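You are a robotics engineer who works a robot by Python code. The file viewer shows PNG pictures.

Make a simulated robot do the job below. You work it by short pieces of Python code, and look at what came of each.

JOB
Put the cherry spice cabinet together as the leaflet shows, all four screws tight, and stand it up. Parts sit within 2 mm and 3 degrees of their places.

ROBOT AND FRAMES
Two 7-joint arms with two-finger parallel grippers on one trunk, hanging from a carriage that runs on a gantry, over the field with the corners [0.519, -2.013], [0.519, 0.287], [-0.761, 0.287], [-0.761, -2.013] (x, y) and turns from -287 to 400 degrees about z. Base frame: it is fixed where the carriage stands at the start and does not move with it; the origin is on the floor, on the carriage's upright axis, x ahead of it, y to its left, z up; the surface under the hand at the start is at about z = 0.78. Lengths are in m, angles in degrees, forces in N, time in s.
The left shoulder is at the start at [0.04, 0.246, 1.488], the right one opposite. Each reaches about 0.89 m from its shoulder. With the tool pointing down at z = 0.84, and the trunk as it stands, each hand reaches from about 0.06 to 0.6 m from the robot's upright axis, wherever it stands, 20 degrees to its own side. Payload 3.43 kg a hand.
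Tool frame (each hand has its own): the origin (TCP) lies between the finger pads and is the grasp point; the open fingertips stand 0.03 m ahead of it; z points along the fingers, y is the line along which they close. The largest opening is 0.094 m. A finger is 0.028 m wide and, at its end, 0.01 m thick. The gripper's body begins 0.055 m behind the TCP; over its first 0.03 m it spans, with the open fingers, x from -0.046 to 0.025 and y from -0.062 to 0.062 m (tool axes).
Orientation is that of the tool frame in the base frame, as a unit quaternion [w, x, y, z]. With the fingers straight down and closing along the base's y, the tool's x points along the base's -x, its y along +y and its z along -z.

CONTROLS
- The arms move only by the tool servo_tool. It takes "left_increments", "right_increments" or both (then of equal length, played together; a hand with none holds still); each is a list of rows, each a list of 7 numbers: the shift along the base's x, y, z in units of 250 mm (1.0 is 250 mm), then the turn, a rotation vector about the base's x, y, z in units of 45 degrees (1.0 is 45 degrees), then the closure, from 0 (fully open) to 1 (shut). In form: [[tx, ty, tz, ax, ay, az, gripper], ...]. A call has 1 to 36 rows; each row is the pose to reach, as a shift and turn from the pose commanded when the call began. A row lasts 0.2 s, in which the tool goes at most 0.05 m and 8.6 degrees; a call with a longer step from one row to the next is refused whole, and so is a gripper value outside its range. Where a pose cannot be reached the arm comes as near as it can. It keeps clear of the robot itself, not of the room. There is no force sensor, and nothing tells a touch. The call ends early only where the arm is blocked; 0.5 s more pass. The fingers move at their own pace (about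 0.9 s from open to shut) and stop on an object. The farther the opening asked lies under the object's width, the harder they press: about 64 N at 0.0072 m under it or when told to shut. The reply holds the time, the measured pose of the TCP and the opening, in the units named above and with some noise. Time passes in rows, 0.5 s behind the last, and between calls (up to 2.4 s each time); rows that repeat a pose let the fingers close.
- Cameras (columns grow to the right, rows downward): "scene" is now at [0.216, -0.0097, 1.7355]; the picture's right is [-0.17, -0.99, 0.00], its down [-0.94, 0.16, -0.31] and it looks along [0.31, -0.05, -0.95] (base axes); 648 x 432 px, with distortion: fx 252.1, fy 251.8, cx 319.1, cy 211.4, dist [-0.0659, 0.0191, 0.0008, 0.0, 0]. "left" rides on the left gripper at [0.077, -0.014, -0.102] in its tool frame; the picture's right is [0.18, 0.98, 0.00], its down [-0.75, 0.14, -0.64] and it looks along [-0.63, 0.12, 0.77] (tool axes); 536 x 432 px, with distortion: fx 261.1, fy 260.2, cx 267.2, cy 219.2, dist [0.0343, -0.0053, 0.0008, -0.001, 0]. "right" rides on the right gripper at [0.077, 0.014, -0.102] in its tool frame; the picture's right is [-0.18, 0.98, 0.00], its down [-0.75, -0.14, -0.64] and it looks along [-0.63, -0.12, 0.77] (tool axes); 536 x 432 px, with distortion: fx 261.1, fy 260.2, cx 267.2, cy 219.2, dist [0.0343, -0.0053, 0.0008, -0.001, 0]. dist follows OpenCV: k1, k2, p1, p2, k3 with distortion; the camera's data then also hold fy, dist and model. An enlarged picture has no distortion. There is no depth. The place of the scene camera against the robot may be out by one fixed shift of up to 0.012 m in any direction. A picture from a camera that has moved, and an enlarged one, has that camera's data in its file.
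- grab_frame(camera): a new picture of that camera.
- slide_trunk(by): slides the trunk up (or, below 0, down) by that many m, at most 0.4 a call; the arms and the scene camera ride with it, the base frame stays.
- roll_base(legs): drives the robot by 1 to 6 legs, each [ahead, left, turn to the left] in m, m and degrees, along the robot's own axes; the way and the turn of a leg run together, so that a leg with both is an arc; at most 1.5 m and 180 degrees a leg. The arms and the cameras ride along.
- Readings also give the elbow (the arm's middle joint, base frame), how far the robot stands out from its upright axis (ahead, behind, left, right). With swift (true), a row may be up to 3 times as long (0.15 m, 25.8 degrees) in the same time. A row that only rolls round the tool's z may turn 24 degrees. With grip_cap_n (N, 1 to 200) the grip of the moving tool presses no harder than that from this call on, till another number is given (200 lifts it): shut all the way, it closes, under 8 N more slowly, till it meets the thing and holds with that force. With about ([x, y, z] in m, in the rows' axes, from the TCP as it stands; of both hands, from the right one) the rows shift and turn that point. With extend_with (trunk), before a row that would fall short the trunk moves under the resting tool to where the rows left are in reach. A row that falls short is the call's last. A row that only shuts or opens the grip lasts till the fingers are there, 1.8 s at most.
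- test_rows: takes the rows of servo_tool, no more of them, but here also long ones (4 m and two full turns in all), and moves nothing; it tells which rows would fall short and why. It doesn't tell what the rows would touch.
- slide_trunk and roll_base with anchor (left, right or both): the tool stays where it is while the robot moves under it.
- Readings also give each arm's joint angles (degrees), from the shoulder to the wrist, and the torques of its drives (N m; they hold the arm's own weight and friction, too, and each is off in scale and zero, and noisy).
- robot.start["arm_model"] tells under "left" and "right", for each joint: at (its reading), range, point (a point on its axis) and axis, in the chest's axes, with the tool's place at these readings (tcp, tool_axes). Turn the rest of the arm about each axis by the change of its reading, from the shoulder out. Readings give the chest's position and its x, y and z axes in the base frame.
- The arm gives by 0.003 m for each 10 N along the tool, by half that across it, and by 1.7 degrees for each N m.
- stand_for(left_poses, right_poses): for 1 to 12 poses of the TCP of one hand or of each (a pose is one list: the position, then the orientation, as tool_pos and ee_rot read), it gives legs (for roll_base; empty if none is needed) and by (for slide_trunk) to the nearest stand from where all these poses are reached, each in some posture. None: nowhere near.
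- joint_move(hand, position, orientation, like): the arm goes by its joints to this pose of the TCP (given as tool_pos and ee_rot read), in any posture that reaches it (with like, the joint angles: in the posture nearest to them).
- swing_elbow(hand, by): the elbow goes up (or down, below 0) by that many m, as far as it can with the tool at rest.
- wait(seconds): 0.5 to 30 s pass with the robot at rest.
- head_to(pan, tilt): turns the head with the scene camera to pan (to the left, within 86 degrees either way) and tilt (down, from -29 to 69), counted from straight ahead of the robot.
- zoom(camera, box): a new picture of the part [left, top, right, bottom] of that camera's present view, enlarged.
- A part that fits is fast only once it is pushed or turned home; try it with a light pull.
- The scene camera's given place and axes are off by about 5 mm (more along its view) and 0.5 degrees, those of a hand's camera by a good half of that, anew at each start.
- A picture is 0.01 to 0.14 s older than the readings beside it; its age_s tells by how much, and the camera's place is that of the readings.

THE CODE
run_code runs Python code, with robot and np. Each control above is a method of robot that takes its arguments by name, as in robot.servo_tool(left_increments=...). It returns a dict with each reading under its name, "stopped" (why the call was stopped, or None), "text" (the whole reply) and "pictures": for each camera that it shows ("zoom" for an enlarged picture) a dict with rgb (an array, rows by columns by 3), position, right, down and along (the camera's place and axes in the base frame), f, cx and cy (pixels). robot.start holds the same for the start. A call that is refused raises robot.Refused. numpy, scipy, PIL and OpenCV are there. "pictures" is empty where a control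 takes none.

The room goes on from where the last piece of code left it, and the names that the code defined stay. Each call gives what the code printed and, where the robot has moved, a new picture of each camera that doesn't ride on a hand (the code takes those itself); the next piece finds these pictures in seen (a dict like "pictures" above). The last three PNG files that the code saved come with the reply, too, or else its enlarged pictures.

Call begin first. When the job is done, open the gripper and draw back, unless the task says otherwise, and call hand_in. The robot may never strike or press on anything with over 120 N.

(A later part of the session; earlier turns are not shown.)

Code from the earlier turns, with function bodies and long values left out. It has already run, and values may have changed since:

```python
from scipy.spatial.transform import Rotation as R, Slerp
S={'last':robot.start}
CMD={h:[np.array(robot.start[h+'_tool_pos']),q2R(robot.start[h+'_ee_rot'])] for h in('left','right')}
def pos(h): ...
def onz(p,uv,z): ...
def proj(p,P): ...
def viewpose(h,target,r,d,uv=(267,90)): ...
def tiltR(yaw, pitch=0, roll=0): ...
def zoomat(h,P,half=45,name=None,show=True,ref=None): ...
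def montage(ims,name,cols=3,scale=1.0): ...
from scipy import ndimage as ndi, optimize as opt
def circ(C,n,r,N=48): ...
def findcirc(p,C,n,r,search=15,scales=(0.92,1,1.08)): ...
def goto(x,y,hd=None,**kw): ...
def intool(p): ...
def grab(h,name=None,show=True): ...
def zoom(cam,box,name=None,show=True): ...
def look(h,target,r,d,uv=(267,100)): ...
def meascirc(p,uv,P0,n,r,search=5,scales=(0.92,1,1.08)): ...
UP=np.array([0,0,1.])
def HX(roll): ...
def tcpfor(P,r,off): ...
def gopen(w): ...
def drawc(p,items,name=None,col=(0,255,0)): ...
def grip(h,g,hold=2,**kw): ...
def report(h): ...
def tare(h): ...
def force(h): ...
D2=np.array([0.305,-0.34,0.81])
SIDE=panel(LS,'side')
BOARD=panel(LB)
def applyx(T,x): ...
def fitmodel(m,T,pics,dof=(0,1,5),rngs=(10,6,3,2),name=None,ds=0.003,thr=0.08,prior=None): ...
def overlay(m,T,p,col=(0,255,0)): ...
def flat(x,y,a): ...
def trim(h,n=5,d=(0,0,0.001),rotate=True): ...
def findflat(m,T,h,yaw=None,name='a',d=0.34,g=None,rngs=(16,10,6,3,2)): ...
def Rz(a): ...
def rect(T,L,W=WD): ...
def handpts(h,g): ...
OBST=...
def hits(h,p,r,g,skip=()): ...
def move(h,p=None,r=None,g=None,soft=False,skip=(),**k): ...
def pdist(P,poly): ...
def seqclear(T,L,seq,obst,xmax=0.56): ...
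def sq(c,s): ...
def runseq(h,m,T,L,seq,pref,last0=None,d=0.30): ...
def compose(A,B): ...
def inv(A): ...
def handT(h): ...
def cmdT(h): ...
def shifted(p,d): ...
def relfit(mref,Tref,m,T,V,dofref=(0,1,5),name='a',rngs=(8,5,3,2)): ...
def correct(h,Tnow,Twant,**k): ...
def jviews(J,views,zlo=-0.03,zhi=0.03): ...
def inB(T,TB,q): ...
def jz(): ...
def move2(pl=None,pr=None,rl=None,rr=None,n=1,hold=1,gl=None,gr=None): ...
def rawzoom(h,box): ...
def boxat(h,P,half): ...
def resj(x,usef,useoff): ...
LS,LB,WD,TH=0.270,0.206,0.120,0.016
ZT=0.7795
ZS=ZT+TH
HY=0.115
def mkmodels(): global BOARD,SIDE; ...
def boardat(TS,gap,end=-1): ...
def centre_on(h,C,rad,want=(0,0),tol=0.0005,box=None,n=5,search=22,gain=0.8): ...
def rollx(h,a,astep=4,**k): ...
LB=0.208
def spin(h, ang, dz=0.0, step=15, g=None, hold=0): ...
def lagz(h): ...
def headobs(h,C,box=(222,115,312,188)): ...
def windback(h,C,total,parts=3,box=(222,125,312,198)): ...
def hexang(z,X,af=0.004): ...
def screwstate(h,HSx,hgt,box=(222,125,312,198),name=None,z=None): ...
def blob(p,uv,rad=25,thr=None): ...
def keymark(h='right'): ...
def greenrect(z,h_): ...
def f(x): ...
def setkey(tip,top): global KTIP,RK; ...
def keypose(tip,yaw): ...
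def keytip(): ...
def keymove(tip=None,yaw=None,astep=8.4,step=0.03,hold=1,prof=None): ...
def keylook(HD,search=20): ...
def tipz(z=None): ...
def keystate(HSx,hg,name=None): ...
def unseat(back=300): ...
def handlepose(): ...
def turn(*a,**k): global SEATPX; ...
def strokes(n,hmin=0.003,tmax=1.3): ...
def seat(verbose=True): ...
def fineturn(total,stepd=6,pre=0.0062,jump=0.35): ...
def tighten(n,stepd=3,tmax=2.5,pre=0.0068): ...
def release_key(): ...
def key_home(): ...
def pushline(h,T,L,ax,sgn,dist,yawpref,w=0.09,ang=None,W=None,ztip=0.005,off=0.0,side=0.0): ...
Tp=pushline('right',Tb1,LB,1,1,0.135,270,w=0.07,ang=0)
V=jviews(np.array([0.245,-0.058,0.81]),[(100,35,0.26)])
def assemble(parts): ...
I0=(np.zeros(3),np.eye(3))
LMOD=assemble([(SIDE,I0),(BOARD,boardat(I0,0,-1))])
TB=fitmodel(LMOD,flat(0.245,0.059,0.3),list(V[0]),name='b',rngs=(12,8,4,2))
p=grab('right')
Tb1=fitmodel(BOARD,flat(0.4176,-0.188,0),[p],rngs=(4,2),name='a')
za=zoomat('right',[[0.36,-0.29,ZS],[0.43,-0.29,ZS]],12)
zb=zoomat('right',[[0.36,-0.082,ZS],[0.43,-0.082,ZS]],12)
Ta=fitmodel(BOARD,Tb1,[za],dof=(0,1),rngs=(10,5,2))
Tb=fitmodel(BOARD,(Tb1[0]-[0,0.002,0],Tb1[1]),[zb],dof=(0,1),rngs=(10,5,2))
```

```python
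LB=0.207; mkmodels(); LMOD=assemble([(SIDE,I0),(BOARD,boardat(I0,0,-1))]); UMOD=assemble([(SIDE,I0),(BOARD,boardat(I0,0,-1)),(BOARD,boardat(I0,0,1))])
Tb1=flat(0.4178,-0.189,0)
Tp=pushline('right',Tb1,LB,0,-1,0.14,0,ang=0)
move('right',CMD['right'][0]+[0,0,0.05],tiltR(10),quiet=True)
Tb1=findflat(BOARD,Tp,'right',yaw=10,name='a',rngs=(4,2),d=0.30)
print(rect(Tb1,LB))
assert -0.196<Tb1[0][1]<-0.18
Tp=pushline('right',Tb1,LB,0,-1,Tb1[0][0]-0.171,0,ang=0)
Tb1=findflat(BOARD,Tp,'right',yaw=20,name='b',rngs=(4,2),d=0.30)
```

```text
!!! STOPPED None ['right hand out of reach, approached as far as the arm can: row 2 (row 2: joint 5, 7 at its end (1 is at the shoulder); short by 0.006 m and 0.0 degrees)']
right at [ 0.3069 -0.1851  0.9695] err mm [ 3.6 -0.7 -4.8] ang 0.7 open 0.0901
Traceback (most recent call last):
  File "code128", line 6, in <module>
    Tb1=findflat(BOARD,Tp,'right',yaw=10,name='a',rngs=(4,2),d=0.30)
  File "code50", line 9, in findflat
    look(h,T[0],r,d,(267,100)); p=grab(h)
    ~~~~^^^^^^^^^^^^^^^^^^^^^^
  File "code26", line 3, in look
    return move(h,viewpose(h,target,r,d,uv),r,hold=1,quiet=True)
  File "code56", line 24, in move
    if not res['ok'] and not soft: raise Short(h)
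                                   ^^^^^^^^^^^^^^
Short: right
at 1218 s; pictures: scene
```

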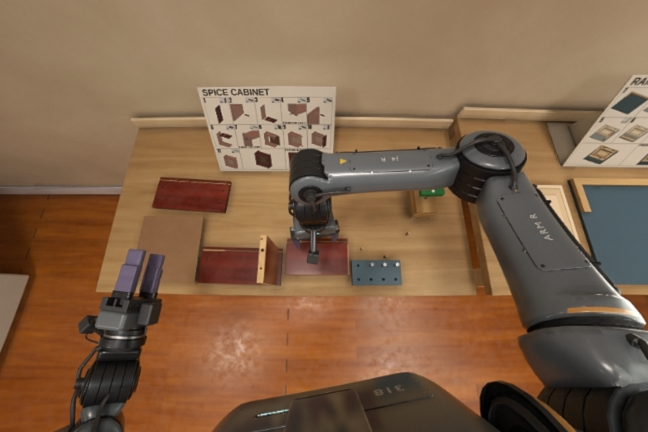

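```python
move('right',None,tiltR(90),quiet=True); trim('right',4); move('right',None,tiltR(170),quiet=True)
Tb1=findflat(BOARD,Tp,'right',yaw=170,name='a',rngs=(4,2),d=0.30)
print(rect(Tb1,LB))
assert -0.196<Tb1[0][1]<-0.18
Tp=pushline('right',Tb1,LB,0,-1,Tb1[0][0]-0.172,180,ang=0)
Tb1=findflat(BOARD,Tp,'right',yaw=160,name='b',rngs=(4,2),d=0.30)
```

```text
right trim mm [0.27 0.82 0.02] deg [-0.16  0.16 -0.16]
  fit pos [ 0.278  -0.1904  0.7875] eul [0.   0.   0.48] n 285 inl 0.88
[[ 0.3361 -0.0865]
 [ 0.3378 -0.2935]
 [ 0.2199 -0.2944]
 [ 0.2181 -0.0874]]
  fit pos [ 0.1713 -0.1908  0.7875] eul [0.   0.   0.26] n 251 inl 0.83
at 1235 s; pictures: scene, a.png, b.png
```

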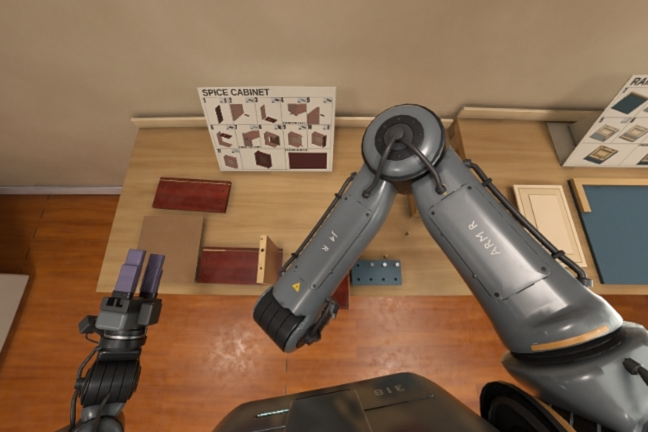

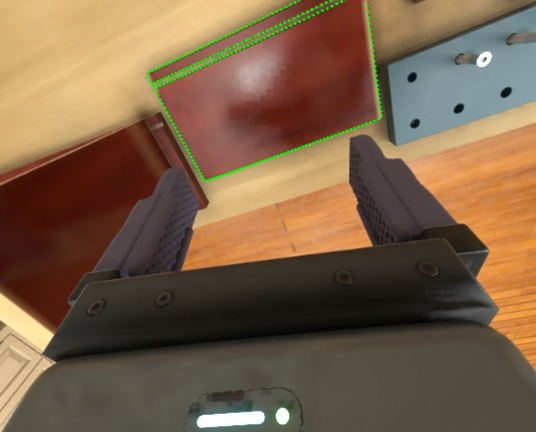

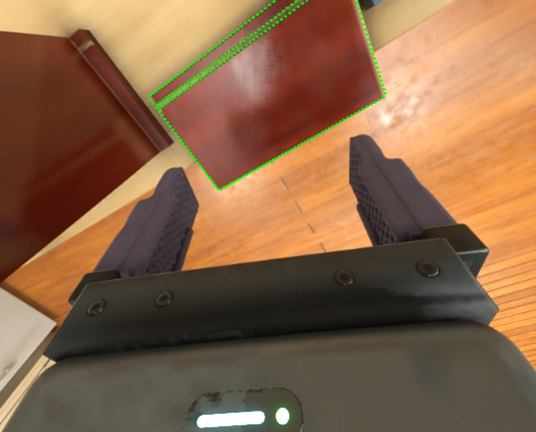

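```python
OBST['board1']=((0.18,-0.064,0.78),(0.308,-0.040,1.006))
DL=0.030
def pick_dowel(h,D,r):
    D=np.array([D[0],D[1],ZT+DL]); pd=tcpfor([D[0],D[1],ZT],r,[0.007,0,0.046])
    move(h,pd+[0,0,0.07],r,g=gopen(0.03),quiet=True); trim(h,4); move(h,pd+[0,0,0.03],r,hold=1,quiet=True)
    z0=zoomat(h,D,50); X=meascirc(z0,proj(z0,D),D,UP,0.0028,26); print('  shift',X-D)
    return z0,X
def pick_dowel2(h,D,r):
    pd=tcpfor([D[0],D[1],ZT],r,[0.007,0,0.046])
    move(h,pd,r,g=gopen(0.02),hold=1,step=0.02,quiet=True); report(h)
    z1=zoom(h,[220,130,310,203])
    grip(h,gopen(0.009)); grip(h,1.0,3)
    move(h,pd+[0,0,0.05],step=0.02,quiet=True)
    z2=zoom(h,[220,130,310,203]); return z1,z2
r=tiltR(100)
move('right',[0.25,-0.30,0.98],r,quiet=True)
z0,X=pick_dowel('right',D2,r); drawc(z0,[circ(X,UP,0.0028)],'a')
```

```text
right trim mm [-0.26 -0.52  0.58] deg [-0.23  0.04  0.21]
  circ [ 0.305  -0.3383  0.8095] d 5.71 q 0.44
  shift [-0.      0.0017  0.    ]
at 1242 s; pictures: scene, a.png
```

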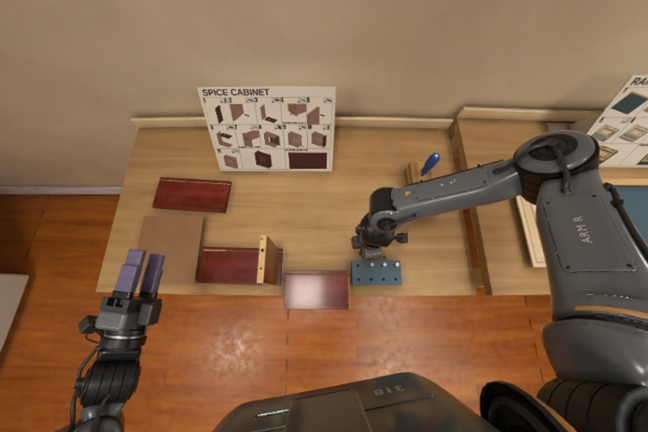

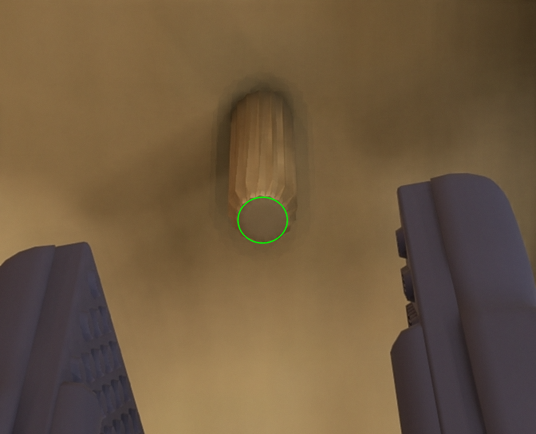

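```python
z1,z2=pick_dowel2('right',[0.305,-0.3388],r)
move('right',[0.30,-0.30,1.09],r,quiet=True)
goto(-0.09,0.05,15); trim('right',4)
H2=TB[0]+TB[1]@np.array([0.020,HY,TH/2]); print(H2)
DOFF=np.array([0.007,-0.0004,0.046])
move('right',[0.27,0.17,1.08],tiltR(100),quiet=True)
move('right',tcpfor(H2+[0,0,0.02],r,DOFF),r,hold=1); print(S['last']['right_joint angles'],S['last']['right_elbow'])
z3=zoom('right',[220,100,310,173])
def dmodel(off): return [circ(off-np.array([0,0,0.0012]),UP,0.004),circ(off-np.array([0,0,DL]),UP,0.0028),circ(off-np.array([0,0,DL-0.0012]),UP,0.004)]
montage([z1,drawc(intool(z2),dmodel(DOFF)),drawc(z3,[circ(H2,UP,0.004)])],'m',3)
```

```text
right cmd [ 0.3038 -0.3319  0.8255] read-cmd [-0.3  0.3  0.7] rot [ 0.18 -0.15 -0.34] tq [14.07  1.2   7.49  3.19  0.05  0.13  0.07] open 0.0199
right opening 0.0101 None
right opening 0.0058 None
base [-0.0876  0.0527 15.4   ] chest z 1.3896 L [0.1273 0.4305 1.1566] R [0.2634 0.0027 1.0894]
right trim mm [ 0.55 -0.75  0.28] deg [0. 0. 0.]
[0.2652 0.1776 0.7955]
right at [0.261  0.1849 0.8621] err mm [-2.6  0.5  0.6] ang 0.4 open 0.0058
[76.9, -4.4, -124.8, 81.1, -54.7, -8.3, 92.1] [0.314, -0.038, 1.2931]
at 1256 s; pictures: scene, m.png
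```

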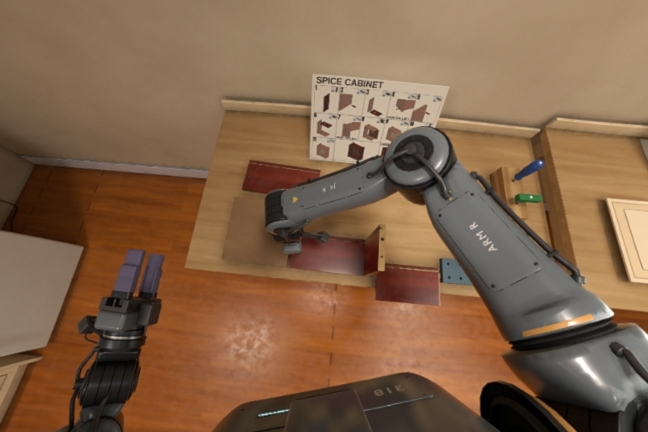

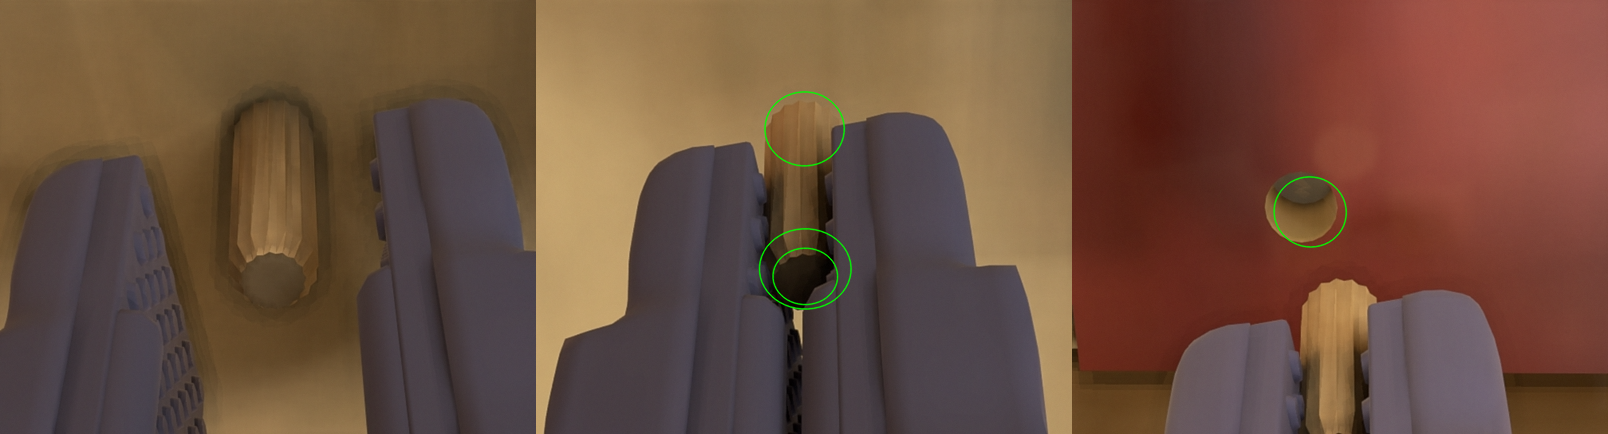

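```python
def insert_dowel(h,H,r,DOFF,depth,rad=0.004,lagmax=0.009,name='m'):
    move(h,tcpfor(H+[0,0,0.012],r,DOFF),r,hold=1,quiet=True)
    hist=[]
    for i in range(3):
        z=zoom(h,[220,110,310,183]); f=findcirc(z,H,UP,rad,20,(0.97,1,1.05)); X=onz(z,f['c'],H[2])[0]; t=z['TR'].T@(X-z['TP']); e=(t-DOFF)*[1,1,0]
        print('  e',np.round(e*1000,2),'q %.2f d %.2f'%(f['q'],f['r']*2000)); assert f['q']>0.4
        hist.append(CMD[h][0]+z['TR']@e); tg=np.mean(hist,0); tg[2]=CMD[h][0][2]-0.001
        move(h,tg,hold=1,quiet=True)
    z0=H[2]+DOFF[2]; xy=CMD[h][0][:2].copy(); ims=[z]
    move(h,[*xy,z0+0.002],hold=1,quiet=True); tare(h); d=0.0
    while d<depth+lagmax+0.003:
        d+=0.002; move(h,[*xy,z0-d],hold=1,quiet=True); dep=z0-pos(h)[2]; print('  cmd %.0f depth %.1f'%(d*1000,dep*1000),np.round(force(h)[:3],1))
        if d in(0.004,): ims.append(zoom(h,[220,130,310,203]))
        if d-dep>lagmax or (d-dep>0.004 and dep<0.002): break
    ims.append(zoom(h,[220,130,310,203])); montage(ims,name,3)
    move(h,[*xy,z0-dep-0.0005],hold=1,quiet=True)
    return dep
DOFF=np.array([0.0064,-0.0006,0.046]); H2=np.array([0.266,0.178,ZS])
dep=insert_dowel('right',H2,r,DOFF,0.011)
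```

```text
e [ 1.55 -1.92  0.  ] q 0.85 d 8.03
  e [-0.21  0.24  0.  ] q 0.75 d 8.03
  e [0.37 0.25 0.  ] q 0.77 d 8.03
  cmd 2 depth 1.8 [ 0.1 -1.3  2. ]
  cmd 4 depth 2.2 [-1.2 -1.2  4.5]
  cmd 6 depth 3.7 [-0.1 -0.   7.2]
  cmd 8 depth 6.0 [-0.9 -0.8  7.8]
  cmd 10 depth 6.5 [-1.2 -1.  10.1]
  cmd 12 depth 7.0 [-1.9 -1.5 13. ]
  cmd 14 depth 8.6 [-2.2 -1.3 15.5]
  cmd 16 depth 9.7 [-3.  -2.6 17.8]
  cmd 18 depth 9.8 [-4.5 -4.9 22.3]
  cmd 20 depth 11.1 [-5.4 -4.9 24.8]
  cmd 22 depth 11.2 [-5.9 -3.2 31.1]
at 1265 s; pictures: scene, m.png
```

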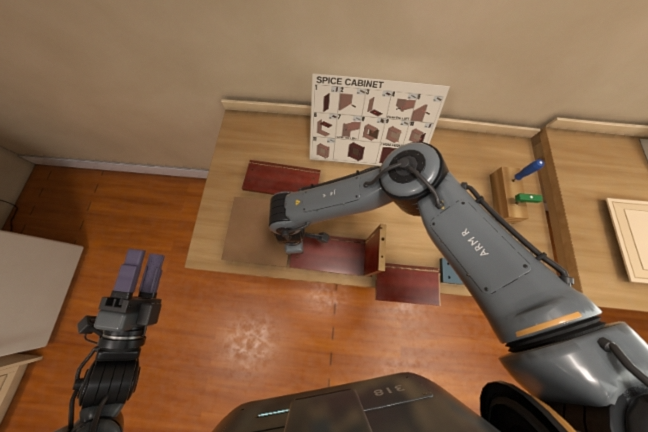

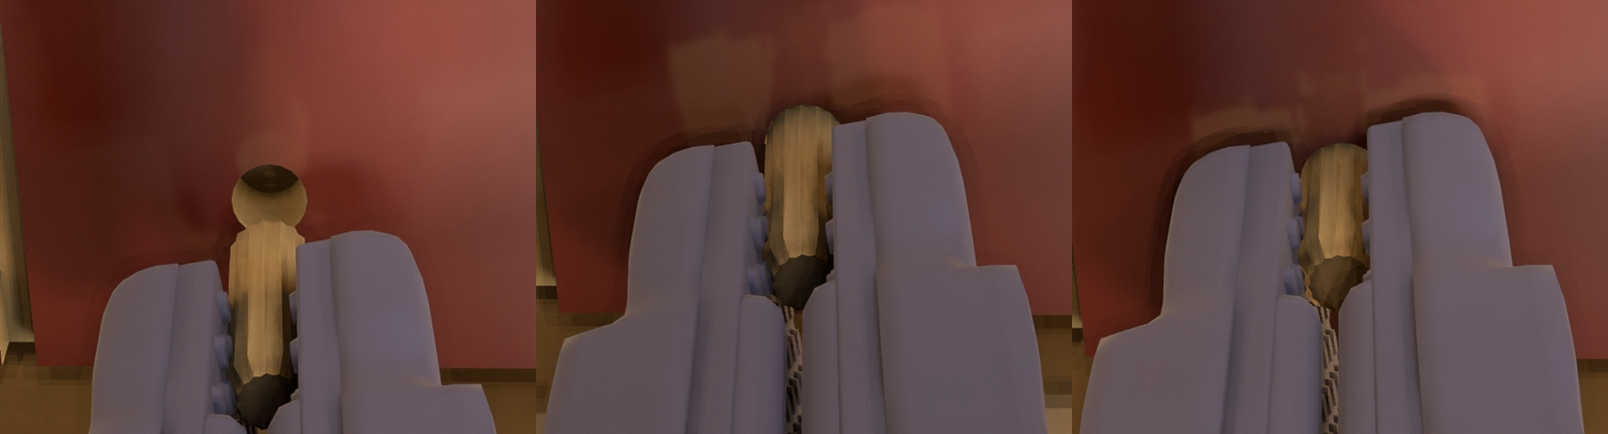

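```python
def dowelheight(h,H,yaw,guess=0.019,pit=20,d=0.17):
    look(h,H,tiltR(yaw,pit),d,(267,110)); z=zoomat(h,H+[0,0,0.01],45)
    f=findcirc(z,H+[0,0,guess],UP,0.0028,20,(0.97,1,1.03)); X=onz(z,f['c'],H[2]+guess)[0]
    return z,X,drawc(z,[circ(X,UP,0.0028),circ(X-[0,0,guess],UP,0.004)])
grip('right',gopen(0.03),3); move('right',CMD['right'][0]+[0,0,0.05],quiet=True)
z,X,im=dowelheight('right',H2,130); print(X); p=grab('right')
TB=fitmodel(LMOD,TB,[p],rngs=(5,3,2)); montage([im,overlay(LMOD,TB,p)],'m',2)
```

```text
right opening 0.03 None
[0.2674 0.1777 0.8145]
  fit pos [0.2457 0.0629 0.7875] eul [ 0.    0.   -0.89] n 134 inl 0.89
at 1269 s; pictures: scene, m.png
```

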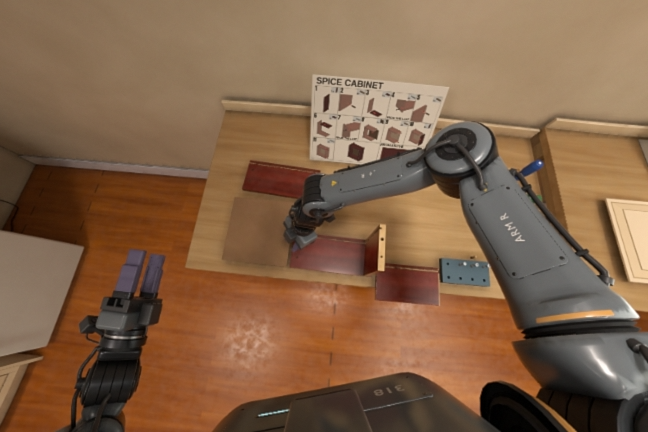

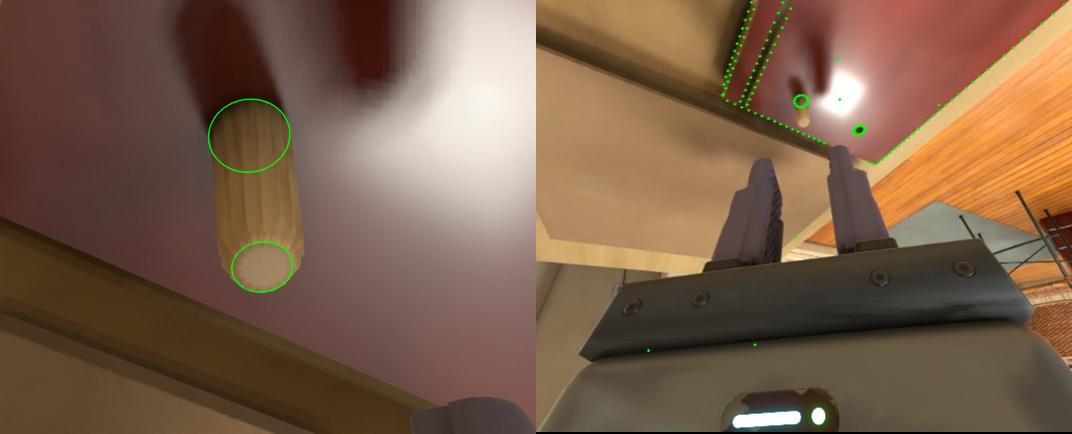

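```python
move('right',CMD['right'][0]+[0,0,0.05],quiet=True); move('right',[0.27,0.12,1.08],tiltR(110),quiet=True); move('right',[0.30,-0.10,1.12],tiltR(90),quiet=True)
goto(-0.16,-0.33,15)
print(pos('left'),S['last']['left_joint angles'])
move('left',[0.03,-0.05,1.0],HX(-135),quiet=True); trim('left',4)
move('left',[0.03,-0.15,0.92],HX(-200),quiet=True)
move('left',[0.03,-0.1908,0.7875],HX(90),g=gopen(0.045),hold=1); trim('left',4); print(S['last']['left_joint angles'])
move('left',[0.05,-0.1908,0.7878],HX(90),hold=1)
p=grab('left'); z=zoom('left',[170,0,380,169]); montage([overlay(BOARD,Tb1,p),overlay(BOARD,Tb1,z)],'m',2)
```

```text
base [-0.1589 -0.3284 15.4   ] chest z 1.3917 L [0.0562 0.0529 1.1562] R [ 0.2305 -0.4756  1.1203]
[0.0562 0.0529 1.1562] [-63.3, 88.3, -23.7, 143.6, 74.7, 7.3, -54.8]
left trim mm [-0.9  1.3  0.7] deg [ 0.   -0.32  0.35]
left at [ 0.0312 -0.1918  0.7891] err mm [ 1.2 -1.   1.6] ang 0.6 open 0.0448
left trim mm [-0.45 -1.07  0.42] deg [-0.09 -0.4   0.17]
[-32.5, 2.8, -27.6, 67.0, 16.6, 54.9, 91.2]
left at [ 0.0508 -0.1901  0.7887] err mm [0.8 0.7 0.9] ang 0.3 open 0.0448
at 1287 s; pictures: scene, m.png
```

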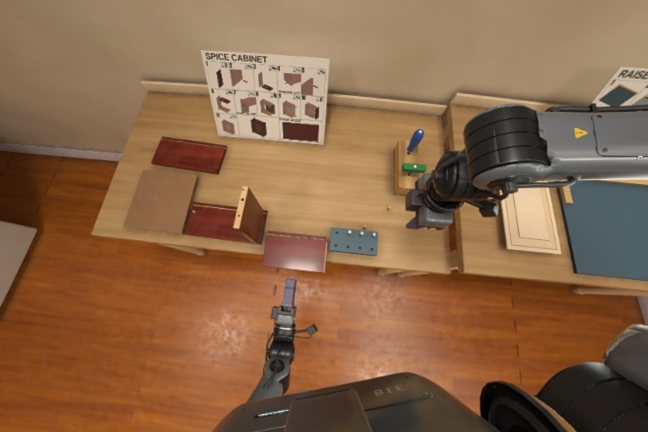

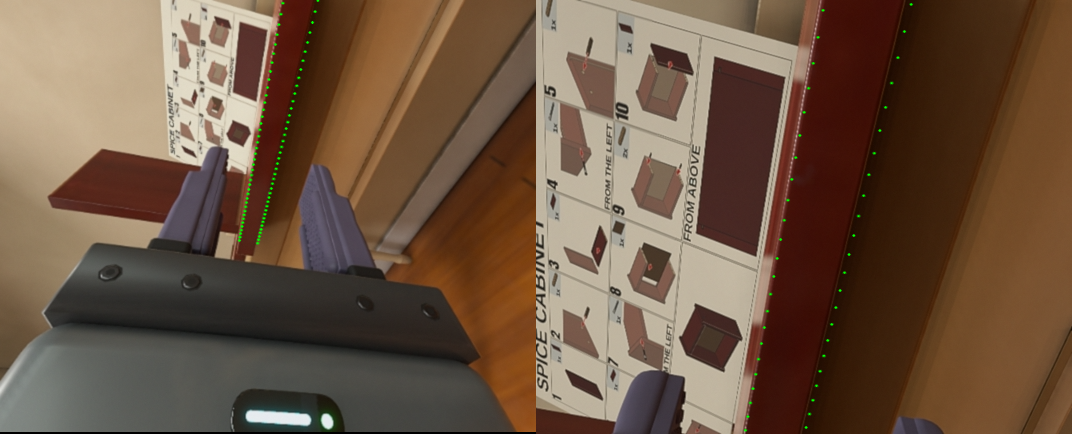

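```python
r=R.from_euler('z',0.26,degrees=True)*HX(90)
move('left',[0.09,-0.191,0.788],r,g=gopen(0.04),step=0.02,quiet=True)
move('left',[0.1175,-0.191,0.788],r,step=0.01,hold=1); tare('left')
grip('left',gopen(0.021),3); grip('left',1.0,3); report('left')
G=compose(inv(cmdT('left')),Tb1); print(G)
move('left',[0.1175,-0.191,0.83],r,step=0.01,hold=1); report('left')
move('left',[0.05,-0.191,0.94],r,step=0.02,quiet=True); move('left',[0.03,-0.12,0.96],HX(180),step=0.02,astep=6,hold=1)
print(compose(cmdT('left'),G))
```

```text
left at [ 0.1182 -0.1901  0.7892] err mm [0.7 0.9 1.2] ang 0.1 open 0.0395
left opening 0.0211 None
left opening 0.0197 None
left cmd [ 0.1175 -0.191   0.788 ] read-cmd [0.6 0.9 0.8] rot [-0.06  0.06  0.03] tq [ 0.63 -3.67 -0.97  6.04 -0.1   1.    0.39] open 0.0197
(array([0.0001, 0.0005, 0.0538]), array([[ 0., -1.,  0.],
       [-0., -0., -1.],
       [ 1.,  0., -0.]]))
left at [ 0.1192 -0.1896  0.8301] err mm [1.7 1.4 0.1] ang 0.3 open 0.0197
left cmd [ 0.1175 -0.191   0.83  ] read-cmd [1.7 1.4 0.1] rot [ 0.11  0.23 -0.15] tq [ 0.29 -4.08 -0.52  7.29 -0.09  1.36  0.41] open 0.0197
left at [ 0.0304 -0.1183  0.9606] err mm [0.4 1.7 0.6] ang 0.3 open 0.0197
(array([ 0.0838, -0.1195,  0.9599]), array([[ 1.,  0., -0.],
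       [-0., -0., -1.],
       [-0.,  1., -0.]]))
at 1298 s; pictures: scene
```

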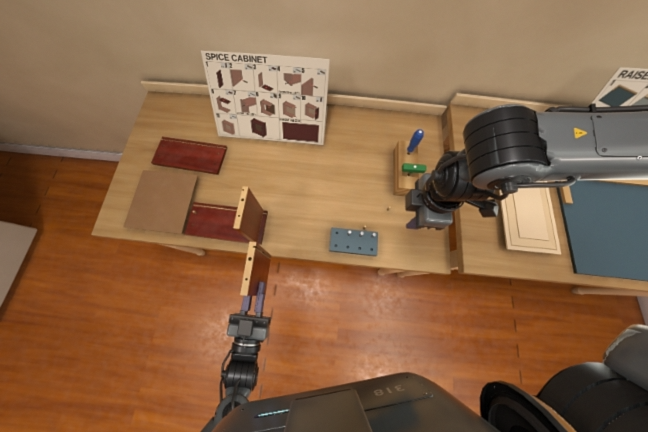

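```python
move('left',[-0.03,-0.12,0.96],quiet=True)
goto(-0.10,-0.02,20); trim('left',4); trim('right',4)
Tw=boardat(TB,0.040,1); Th=compose(Tw,inv(G))
move('left',[0.08,Th[0][1],Th[0][2]],R.from_matrix(Th[1]),quiet=True); move('left',Th[0],step=0.02,hold=1)
Tw=boardat(TB,0.024,1); Th=compose(Tw,inv(G)); move('left',Th[0],step=0.01,hold=1)
OBST['board2']=((0.18,0.165,0.78),(0.308,0.19,1.03))
J=np.array([0.247,0.178,0.81])
def jviews(J,views,sy=-1):
    V=[]
    for yaw,pit,d in views:
        r=tiltR(yaw,pit); P=viewpose('right',J,r,d,(267,130))
        move('right',P,r,g=0,hold=1,quiet=True); V.append((grab('right'),zoomat('right',[J+[0.062,-0.02,-0.03],J+[-0.062,-0.02,-0.03],J+[0.062,0.02,-0.02],J+[0.062,0,0.03],J+[-0.062,0,0.03]],6)))
    return V
move('right',[0.42,-0.05,1.08],tiltR(140,10),quiet=True); move('right',[0.40,0.06,0.96],tiltR(140,30),quiet=True)
V=jviews(J,[(155,35,0.24),(135,35,0.24),(115,30,0.22)])
montage([v[0] for v in V]+[v[1] for v in V],'m',3); print(S['last']['right_joint angles'],S['last']['right_elbow'])
```

```text
base [-0.0978 -0.0257 19.8   ] chest z 1.3924 L [0.0168 0.1959 0.9604] R [ 0.3027 -0.1374  1.1206]
left trim mm [-0.37 -1.2   0.47] deg [-0.08 -0.02  0.12]
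right trim mm [ 1.   -1.78 -0.18] deg [ 0.   -0.08  0.  ]
left at [0.1929 0.178  0.938 ] err mm [-0.8 -0.2 -1.1] ang 0.3 open 0.0197
left at [0.1939 0.1799 0.9227] err mm [ 0.2  1.7 -0.4] ang 0.1 open 0.0197
[68.6, 24.1, -109.8, 93.5, -35.5, -6.5, 57.0] [0.3413, -0.2432, 1.2649]
at 1317 s; pictures: scene, m.png
```

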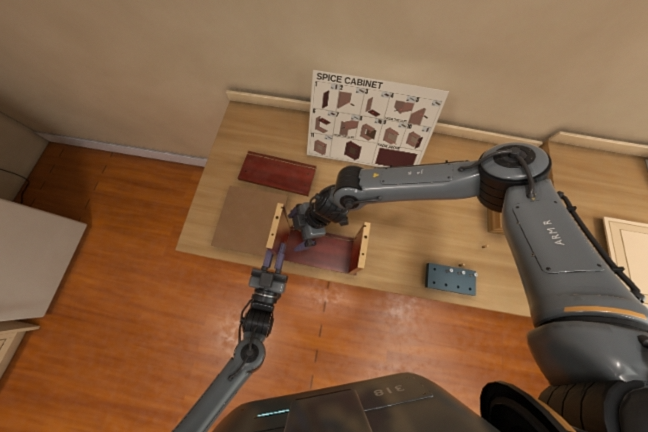

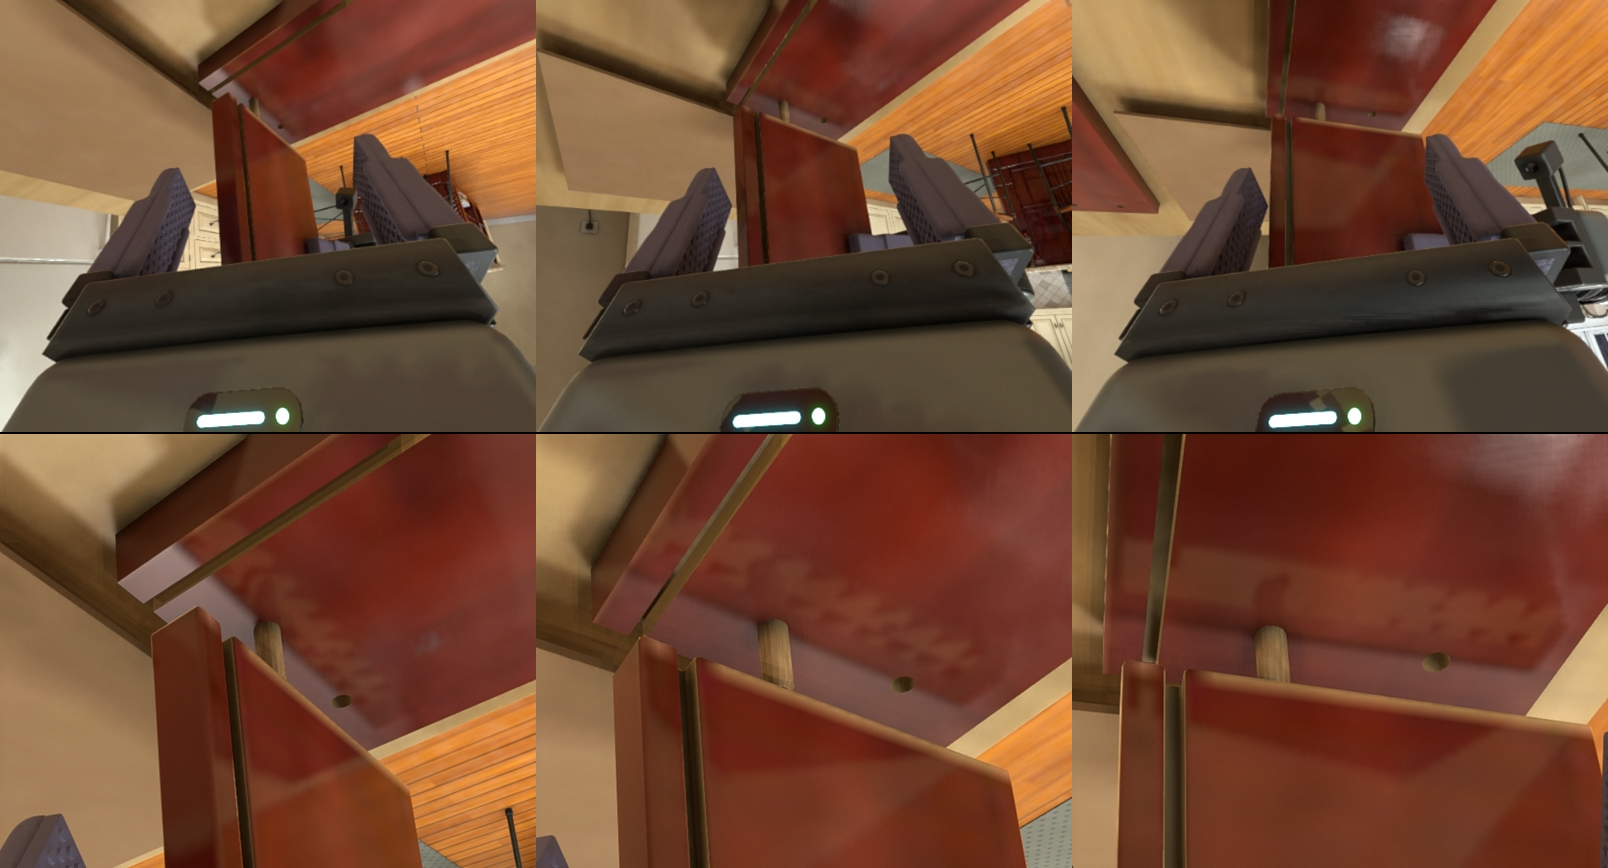

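```python
def withocc(m,Tm,occ,To):
    rel=compose(inv(Tm),To); A=dict(m); A['boxes']=m['boxes']+[(rel[0]+rel[1]@c,np.abs(rel[1]@hd)+0.001) for c,hd in occ['boxes']]; return A
TB,Tg,W=relfit(withocc(LMOD,TB,BOARD,Tw),TB,BOARD,Tw,V,rngs=(10,6,3,2))
print('hole',inB(Tg,TB,[0.02,-LB/2,0]),'pilot',inB(Tg,TB,[-0.025,-LB/2,0]))
```

```text
fit pos [0.2455 0.062  0.7875] eul [ 0.    0.   -0.64] n 297 inl 0.75
  fit pos [0.2458 0.0618 0.7877] eul [ 0.    0.   -0.64] n 141 inl 0.95
  fit pos [0.2458 0.0609 0.7882] eul [ 0.    0.   -0.64] n 114 inl 0.91
  fit pos [0.2464 0.0623 0.7882] eul [ 0.    0.   -0.64] n 97 inl 0.85
  fit pos [0.2489 0.1783 0.9225] eul [90.61  0.68 -0.68] n 590 inl 0.66
rel pos [  2.0715 116.3354 134.9809] rel R [[0.9999, 0.0118, -0.0008], [-0.0007, -0.0107, -0.9999], [-0.0118, 0.9999, -0.0107]]
hole [ 20.8499 117.425   31.258 ] pilot [-24.147  117.4567  31.7889]
at 1317 s; pictures: a.png
```

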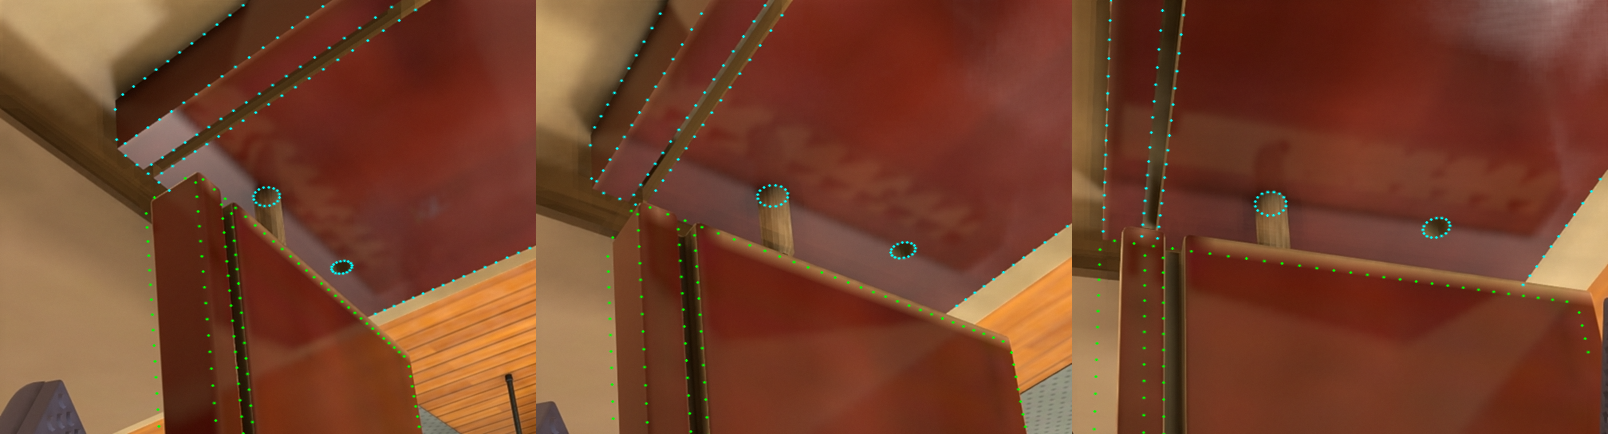

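```python
def posefrom(T,corr,dof=range(6),wrot=3000):
    def f(y):
        x=np.zeros(6); x[list(dof)]=y; T2=applyx(T,x)
        return np.r_[np.concatenate([proj(p,T2[0]+T2[1]@np.array(q))[0]-uv for p,q,uv in corr]),x[3:]*wrot*0.05]
    s=opt.least_squares(f,np.zeros(len(list(dof))),x_scale=0.001); x=np.zeros(6); x[list(dof)]=s.x; print('  resid px',np.round(s.fun[:-3],1)); return applyx(T,x)
bi,bo,fi=[0.06,-LB/2,0.008],[0.06,-LB/2,-0.008],[-0.06,-LB/2,0.008]
Tg=posefrom(Tw,[(W[1],bi,(197,173)),(W[1],bo,(151,199)),(W[1],fi,(410,358)),(W[3],bi,(104,203)),(W[3],bo,(77,238)),(W[3],fi,(473,338)),(W[5],bi,(51,227)),(W[5],fi,(518,292))])
print('hole',inB(Tg,TB,[0.02,-LB/2,0]),'pilot',inB(Tg,TB,[-0.025,-LB/2,0]))
Tg=fitmodel(BOARD,Tg,W,dof=range(6),rngs=(3,2)); montage([overlay(BOARD,Tg,q) for q in W[1::2]],'a',3)
print('hole',inB(Tg,TB,[0.02,-LB/2,0]),'pilot',inB(Tg,TB,[-0.025,-LB/2,0]),'top',inB(Tg,TB,[0.02,LB/2,0]))
```

```text
resid px [-1.4 -2.5 -2.5  1.5 -2.  -3.4  7.2 -5.   5.6  1.1  4.7 -0.9 -5.4  5.9 -5.1  2.9]
hole [ 16.8897 119.3853  26.9523] pilot [-28.0985 118.7806  27.7885]
  fit pos [0.2449 0.1803 0.9189] eul [90.85  0.95  0.09] n 507 inl 0.63
hole [ 16.3505 120.1019  27.5685] pilot [-28.6397 119.5298  28.3125] top [ 19.8114 117.0688 234.5173]
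at 1317 s; pictures: a.png
```

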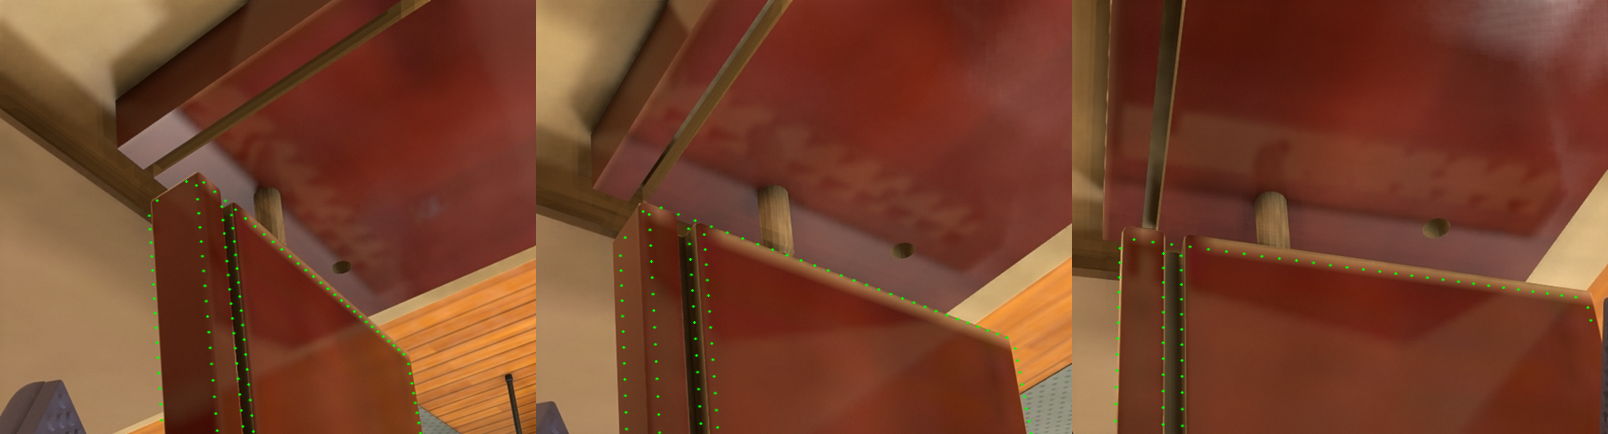

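```python
cor=[[(W[1],bi,(197,173)),(W[1],bo,(151,199)),(W[1],fi,(410,358))],[(W[3],bi,(104,203)),(W[3],bo,(77,238)),(W[3],fi,(473,338))],[(W[5],bi,(51,227)),(W[5],fi,(518,292))]]
ims=[]
for k in range(3):
    for dof in((0,1),(0,1,2)):
        T=posefrom(Tw,cor[k],dof=dof); T=fitmodel(BOARD,T,[W[2*k+1]],dof=dof,rngs=(3,2)); print(k,dof,'hole',inB(T,TB,[0.02,-LB/2,0]))
    ims.append(overlay(BOARD,T,W[2*k+1]))
montage(ims,'a',3); report('left')
```

```text
resid px [ 2.  -1.9 -2.   2.9 -0.2 -1.4]
  fit pos [0.248  0.1773 0.923 ] eul [90.    0.   -0.89] n 67 inl 0.78
0 (0, 1) hole [ 21.2243 115.2848  32.    ]
  resid px [ 2.  -1.9 -2.   2.9 -0.2 -1.4]
  fit pos [0.2466 0.1787 0.921 ] eul [90.    0.   -0.89] n 93 inl 0.57
0 (0, 1, 2) hole [ 19.7646 116.6683  29.9892]
  resid px [ 0.2 -3.  -3.3  4.6  4.4  1.7]
  fit pos [0.2484 0.1772 0.923 ] eul [90.    0.   -0.89] n 58 inl 0.81
1 (0, 1) hole [ 21.6164 115.1465  32.    ]
  resid px [ 1.6 -3.  -1.4  3.7 -0.5 -0.6]
  fit pos [0.2471 0.1796 0.9208] eul [90.    0.   -0.89] n 81 inl 0.79
1 (0, 1, 2) hole [ 20.2866 117.5543  29.7597]
  resid px [-5.6  3.3  7.2  1.5]
  fit pos [0.2443 0.1741 0.923 ] eul [90.    0.   -0.89] n 53 inl 0.58
2 (0, 1) hole [ 17.5292 112.0357  32.    ]
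  resid px [-0.2  1.4  0.2 -1.7]
  fit pos [0.243  0.1843 0.9135] eul [90.    0.   -0.89] n 75 inl 0.57
2 (0, 1, 2) hole [ 16.0681 122.2682  22.4681]
left cmd [0.1937 0.1782 0.9231] read-cmd [-2.6  1.  -1.3] rot [0.17 0.65 0.08] tq [ 5.08 -1.05  2.32 10.33  0.54  1.57  0.29] open 0.0197
at 1317 s; pictures: a.png
```

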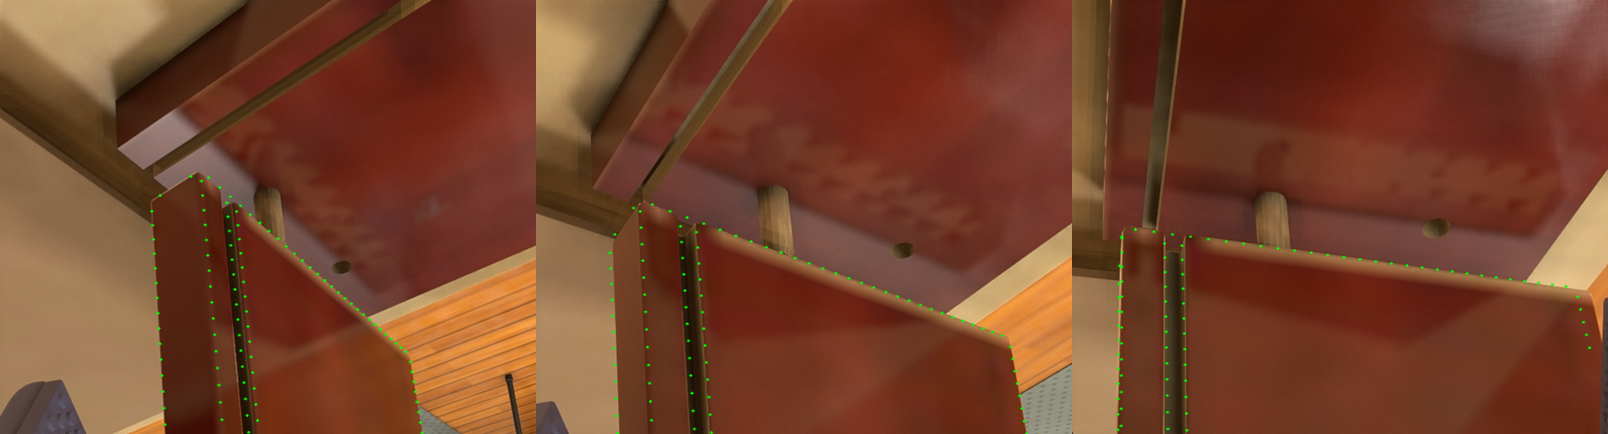

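```python
print(CMD['right'][0]); a=zoom('scene',[240,170,360,290])
move('right',CMD['right'][0]+[0.015,-0.03,0.01],step=0.01,hold=1); report('left')
V=jviews(J,[(135,35,0.26)]); report('left')
V+=jviews(J,[(158,35,0.26)]); report('left')
montage([a,V[0][1],V[1][1]],'m',3)
```

```text
[0.2691 0.1307 0.9007]
right at [0.2839 0.1015 0.9122] err mm [-0.2  0.8  1.5] ang 0.1 open 0.0941
left cmd [0.1937 0.1782 0.9231] read-cmd [-0.3  0.5 -1.4] rot [0.24 0.   0.16] tq [ 1.32 -0.77  1.76  8.77  0.38  1.31  0.41] open 0.0197
left cmd [0.1937 0.1782 0.9231] read-cmd [-0.7  0.3 -1.4] rot [0.24 0.   0.16] tq [ 2.04 -0.5   1.67  8.8   0.37  1.34  0.36] open 0.0197
left cmd [0.1937 0.1782 0.9231] read-cmd [-0.3  1.1 -0.2] rot [0.16 0.   0.08] tq [2.39 0.59 1.47 9.04 0.34 1.25 0.42] open 0.0197
at 1321 s; pictures: scene, m.png
```

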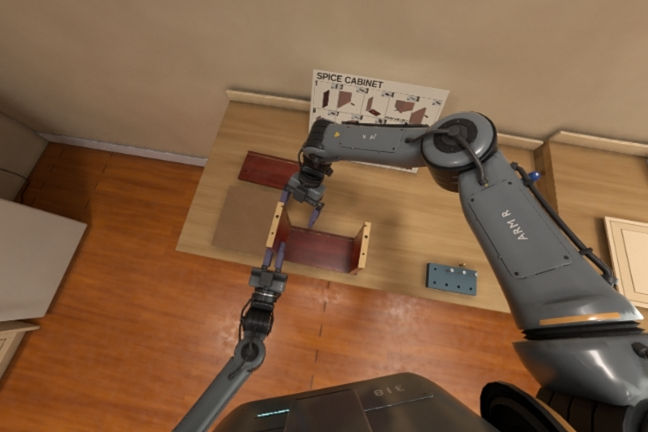

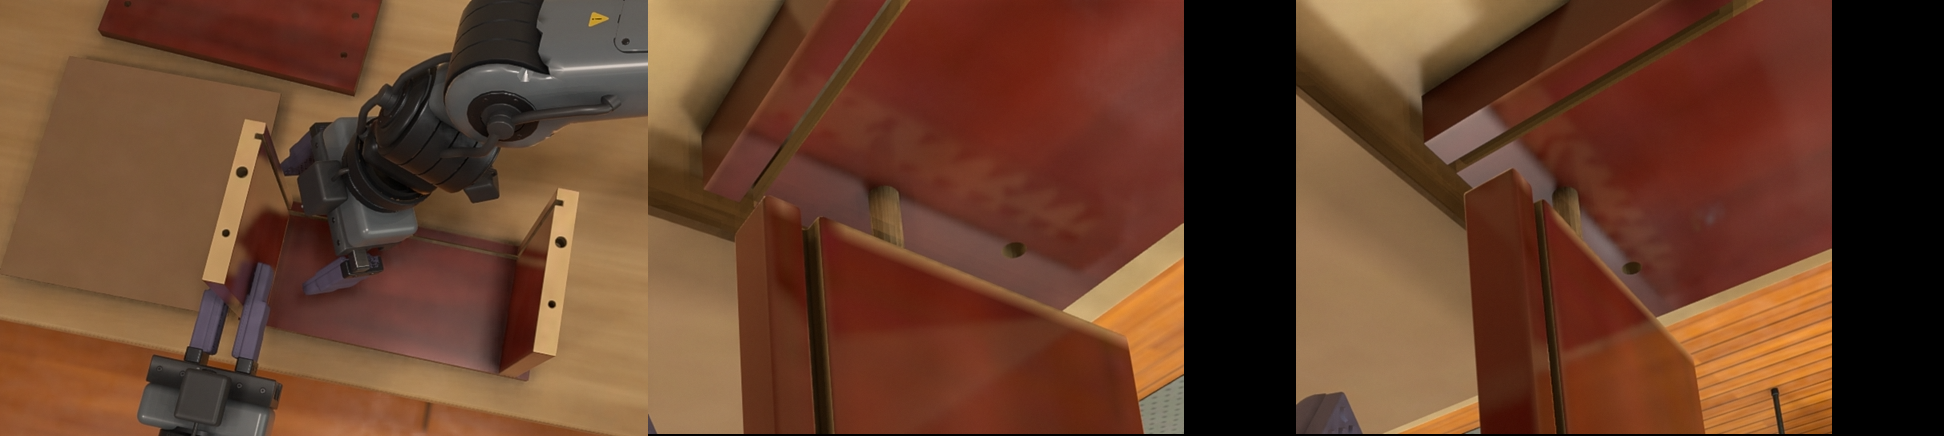

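```python
TB,Tg,W=relfit(withocc(LMOD,TB,BOARD,Tw),TB,BOARD,Tw,V,rngs=(8,5,3,2))
print('hole',inB(Tg,TB,[0.02,-LB/2,0]),'pilot',inB(Tg,TB,[-0.025,-LB/2,0]),'top',inB(Tg,TB,[0.02,LB/2,0]))
cor=[(W[1],bi,(766-648,197)),(W[1],bo,(736-648,233)),(W[1],fi,(1127-648,337)),(W[3],bi,(1514-1296,169)),(W[3],bo,(1465-1296,194)),(W[3],fi,(1693-1296,359))]
T=posefrom(Tw,cor); print('hole',inB(T,TB,[0.02,-LB/2,0]),'pilot',inB(T,TB,[-0.025,-LB/2,0]))
```

```text
fit pos [0.247  0.0619 0.7875] eul [0.   0.   0.12] n 200 inl 0.49
  fit pos [0.2471 0.0617 0.7881] eul [0.   0.   0.12] n 108 inl 0.63
  fit pos [0.2473 0.0616 0.7873] eul [0.   0.   0.12] n 132 inl 0.58
  fit pos [0.2457 0.1798 0.9223] eul [90.26  0.74 -0.84] n 583 inl 0.75
rel pos [ -1.0083 117.9398 134.7765] rel R [[0.9998, 0.0128, -0.0167], [-0.0167, -0.0048, -0.9998], [-0.0129, 0.9999, -0.0046]]
hole [ 17.6581 118.1069  31.0278] pilot [-27.3319 118.8576  31.6093] top [ 20.3163 117.1054 238.0083]
  resid px [ 1.2 -0.5 -0.1  3.6 -0.1  0.9  0.4 -2.2 -0.6 -0.7  0.2 -2.1]
hole [ 16.6364 117.8062  27.3145] pilot [-28.3496 118.8016  27.8349]
at 1321 s; pictures: a.png
```

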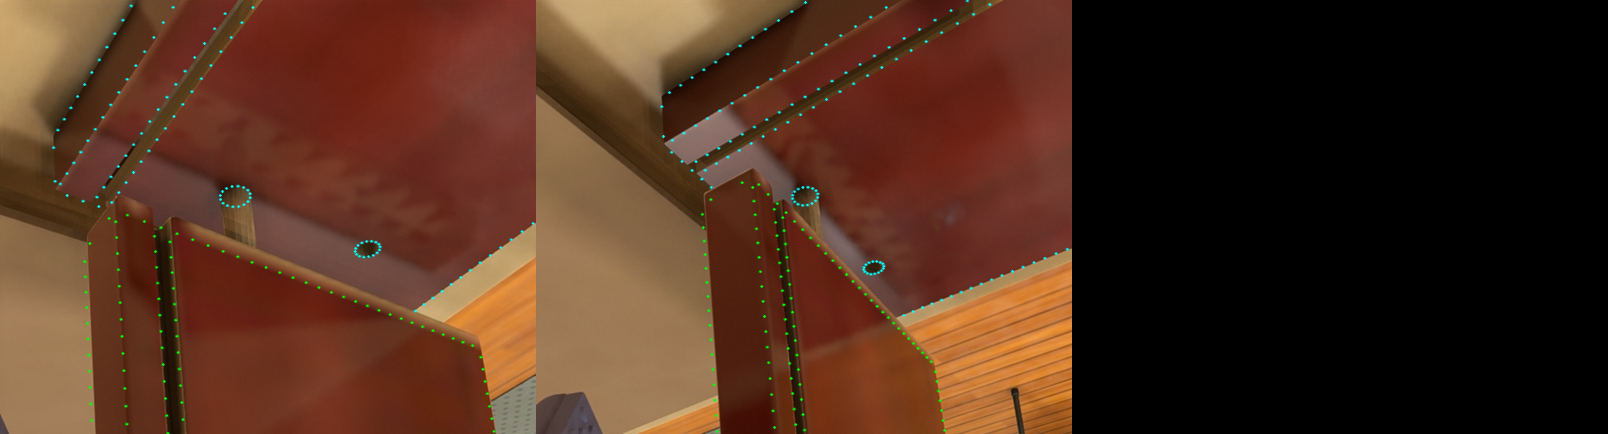

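```python
def turnabout(h,P,rv,dp=(0,0,0),**k):
    Rr=R.from_rotvec(np.radians(rv)); return move(h,np.array(P)+Rr.apply(CMD[h][0]-P)+dp,Rr*CMD[h][1],**k)
HW=np.array([0.267,0.178,0.818])
turnabout('left',HW,[0,-0.7,0.15],dp=[0.0015,-0.0012,0.0],hold=1); tare('left')
V=jviews(J,[(145,35,0.26)]); tare('left'); ims=[]
def jz(): return zoomat('right',[J+[0.062,-0.02,-0.03],J+[-0.062,-0.02,-0.03],J+[0.062,0.02,-0.02],J+[0.062,0,0.03],J+[-0.062,0,0.03]],6)
for i in range(5):
    move('left',CMD['left'][0]+[0,0,-0.0015],hold=1,quiet=True); report('left'); w=force('left'); print('   F',np.round(w,1)); ims.append(jz())
    if w[2]>4: break
montage(ims,'m',3)
```

```text
Traceback (most recent call last):
  File "code142", line 5, in <module>
    turnabout('left',HW,[0,-0.7,0.15],dp=[0.0015,-0.0012,0.0],hold=1); tare('left')
    ~~~~~~~~~^^^^^^^^^^^^^^^^^^^^^^^^^^^^^^^^^^^^^^^^^^^^^^^^^^^^^^^^
  File "code142", line 3, in turnabout
    Rr=R.from_rotvec(np.radians(rv)); return move(h,np.array(P)+Rr.apply(CMD[h][0]-P)+dp,Rr*CMD[h][1],**k)
                                             ~~~~^^^^^^^^^^^^^^^^^^^^^^^^^^^^^^^^^^^^^^^^^^^^^^^^^^^^^^^^^
  File "code56", line 22, in move
    if o: raise Short('guard: %s would hit %s at %d/%d'%(h,o,i,n))
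          ^^^^^^^^^^^^^^^^^^^^^^^^^^^^^^^^^^^^^^^^^^^^^^^^^^^^^^^^
Short: guard: left would hit ['board2'] at 1/1
at 1321 s; pictures: none, as the robot has not moved
```

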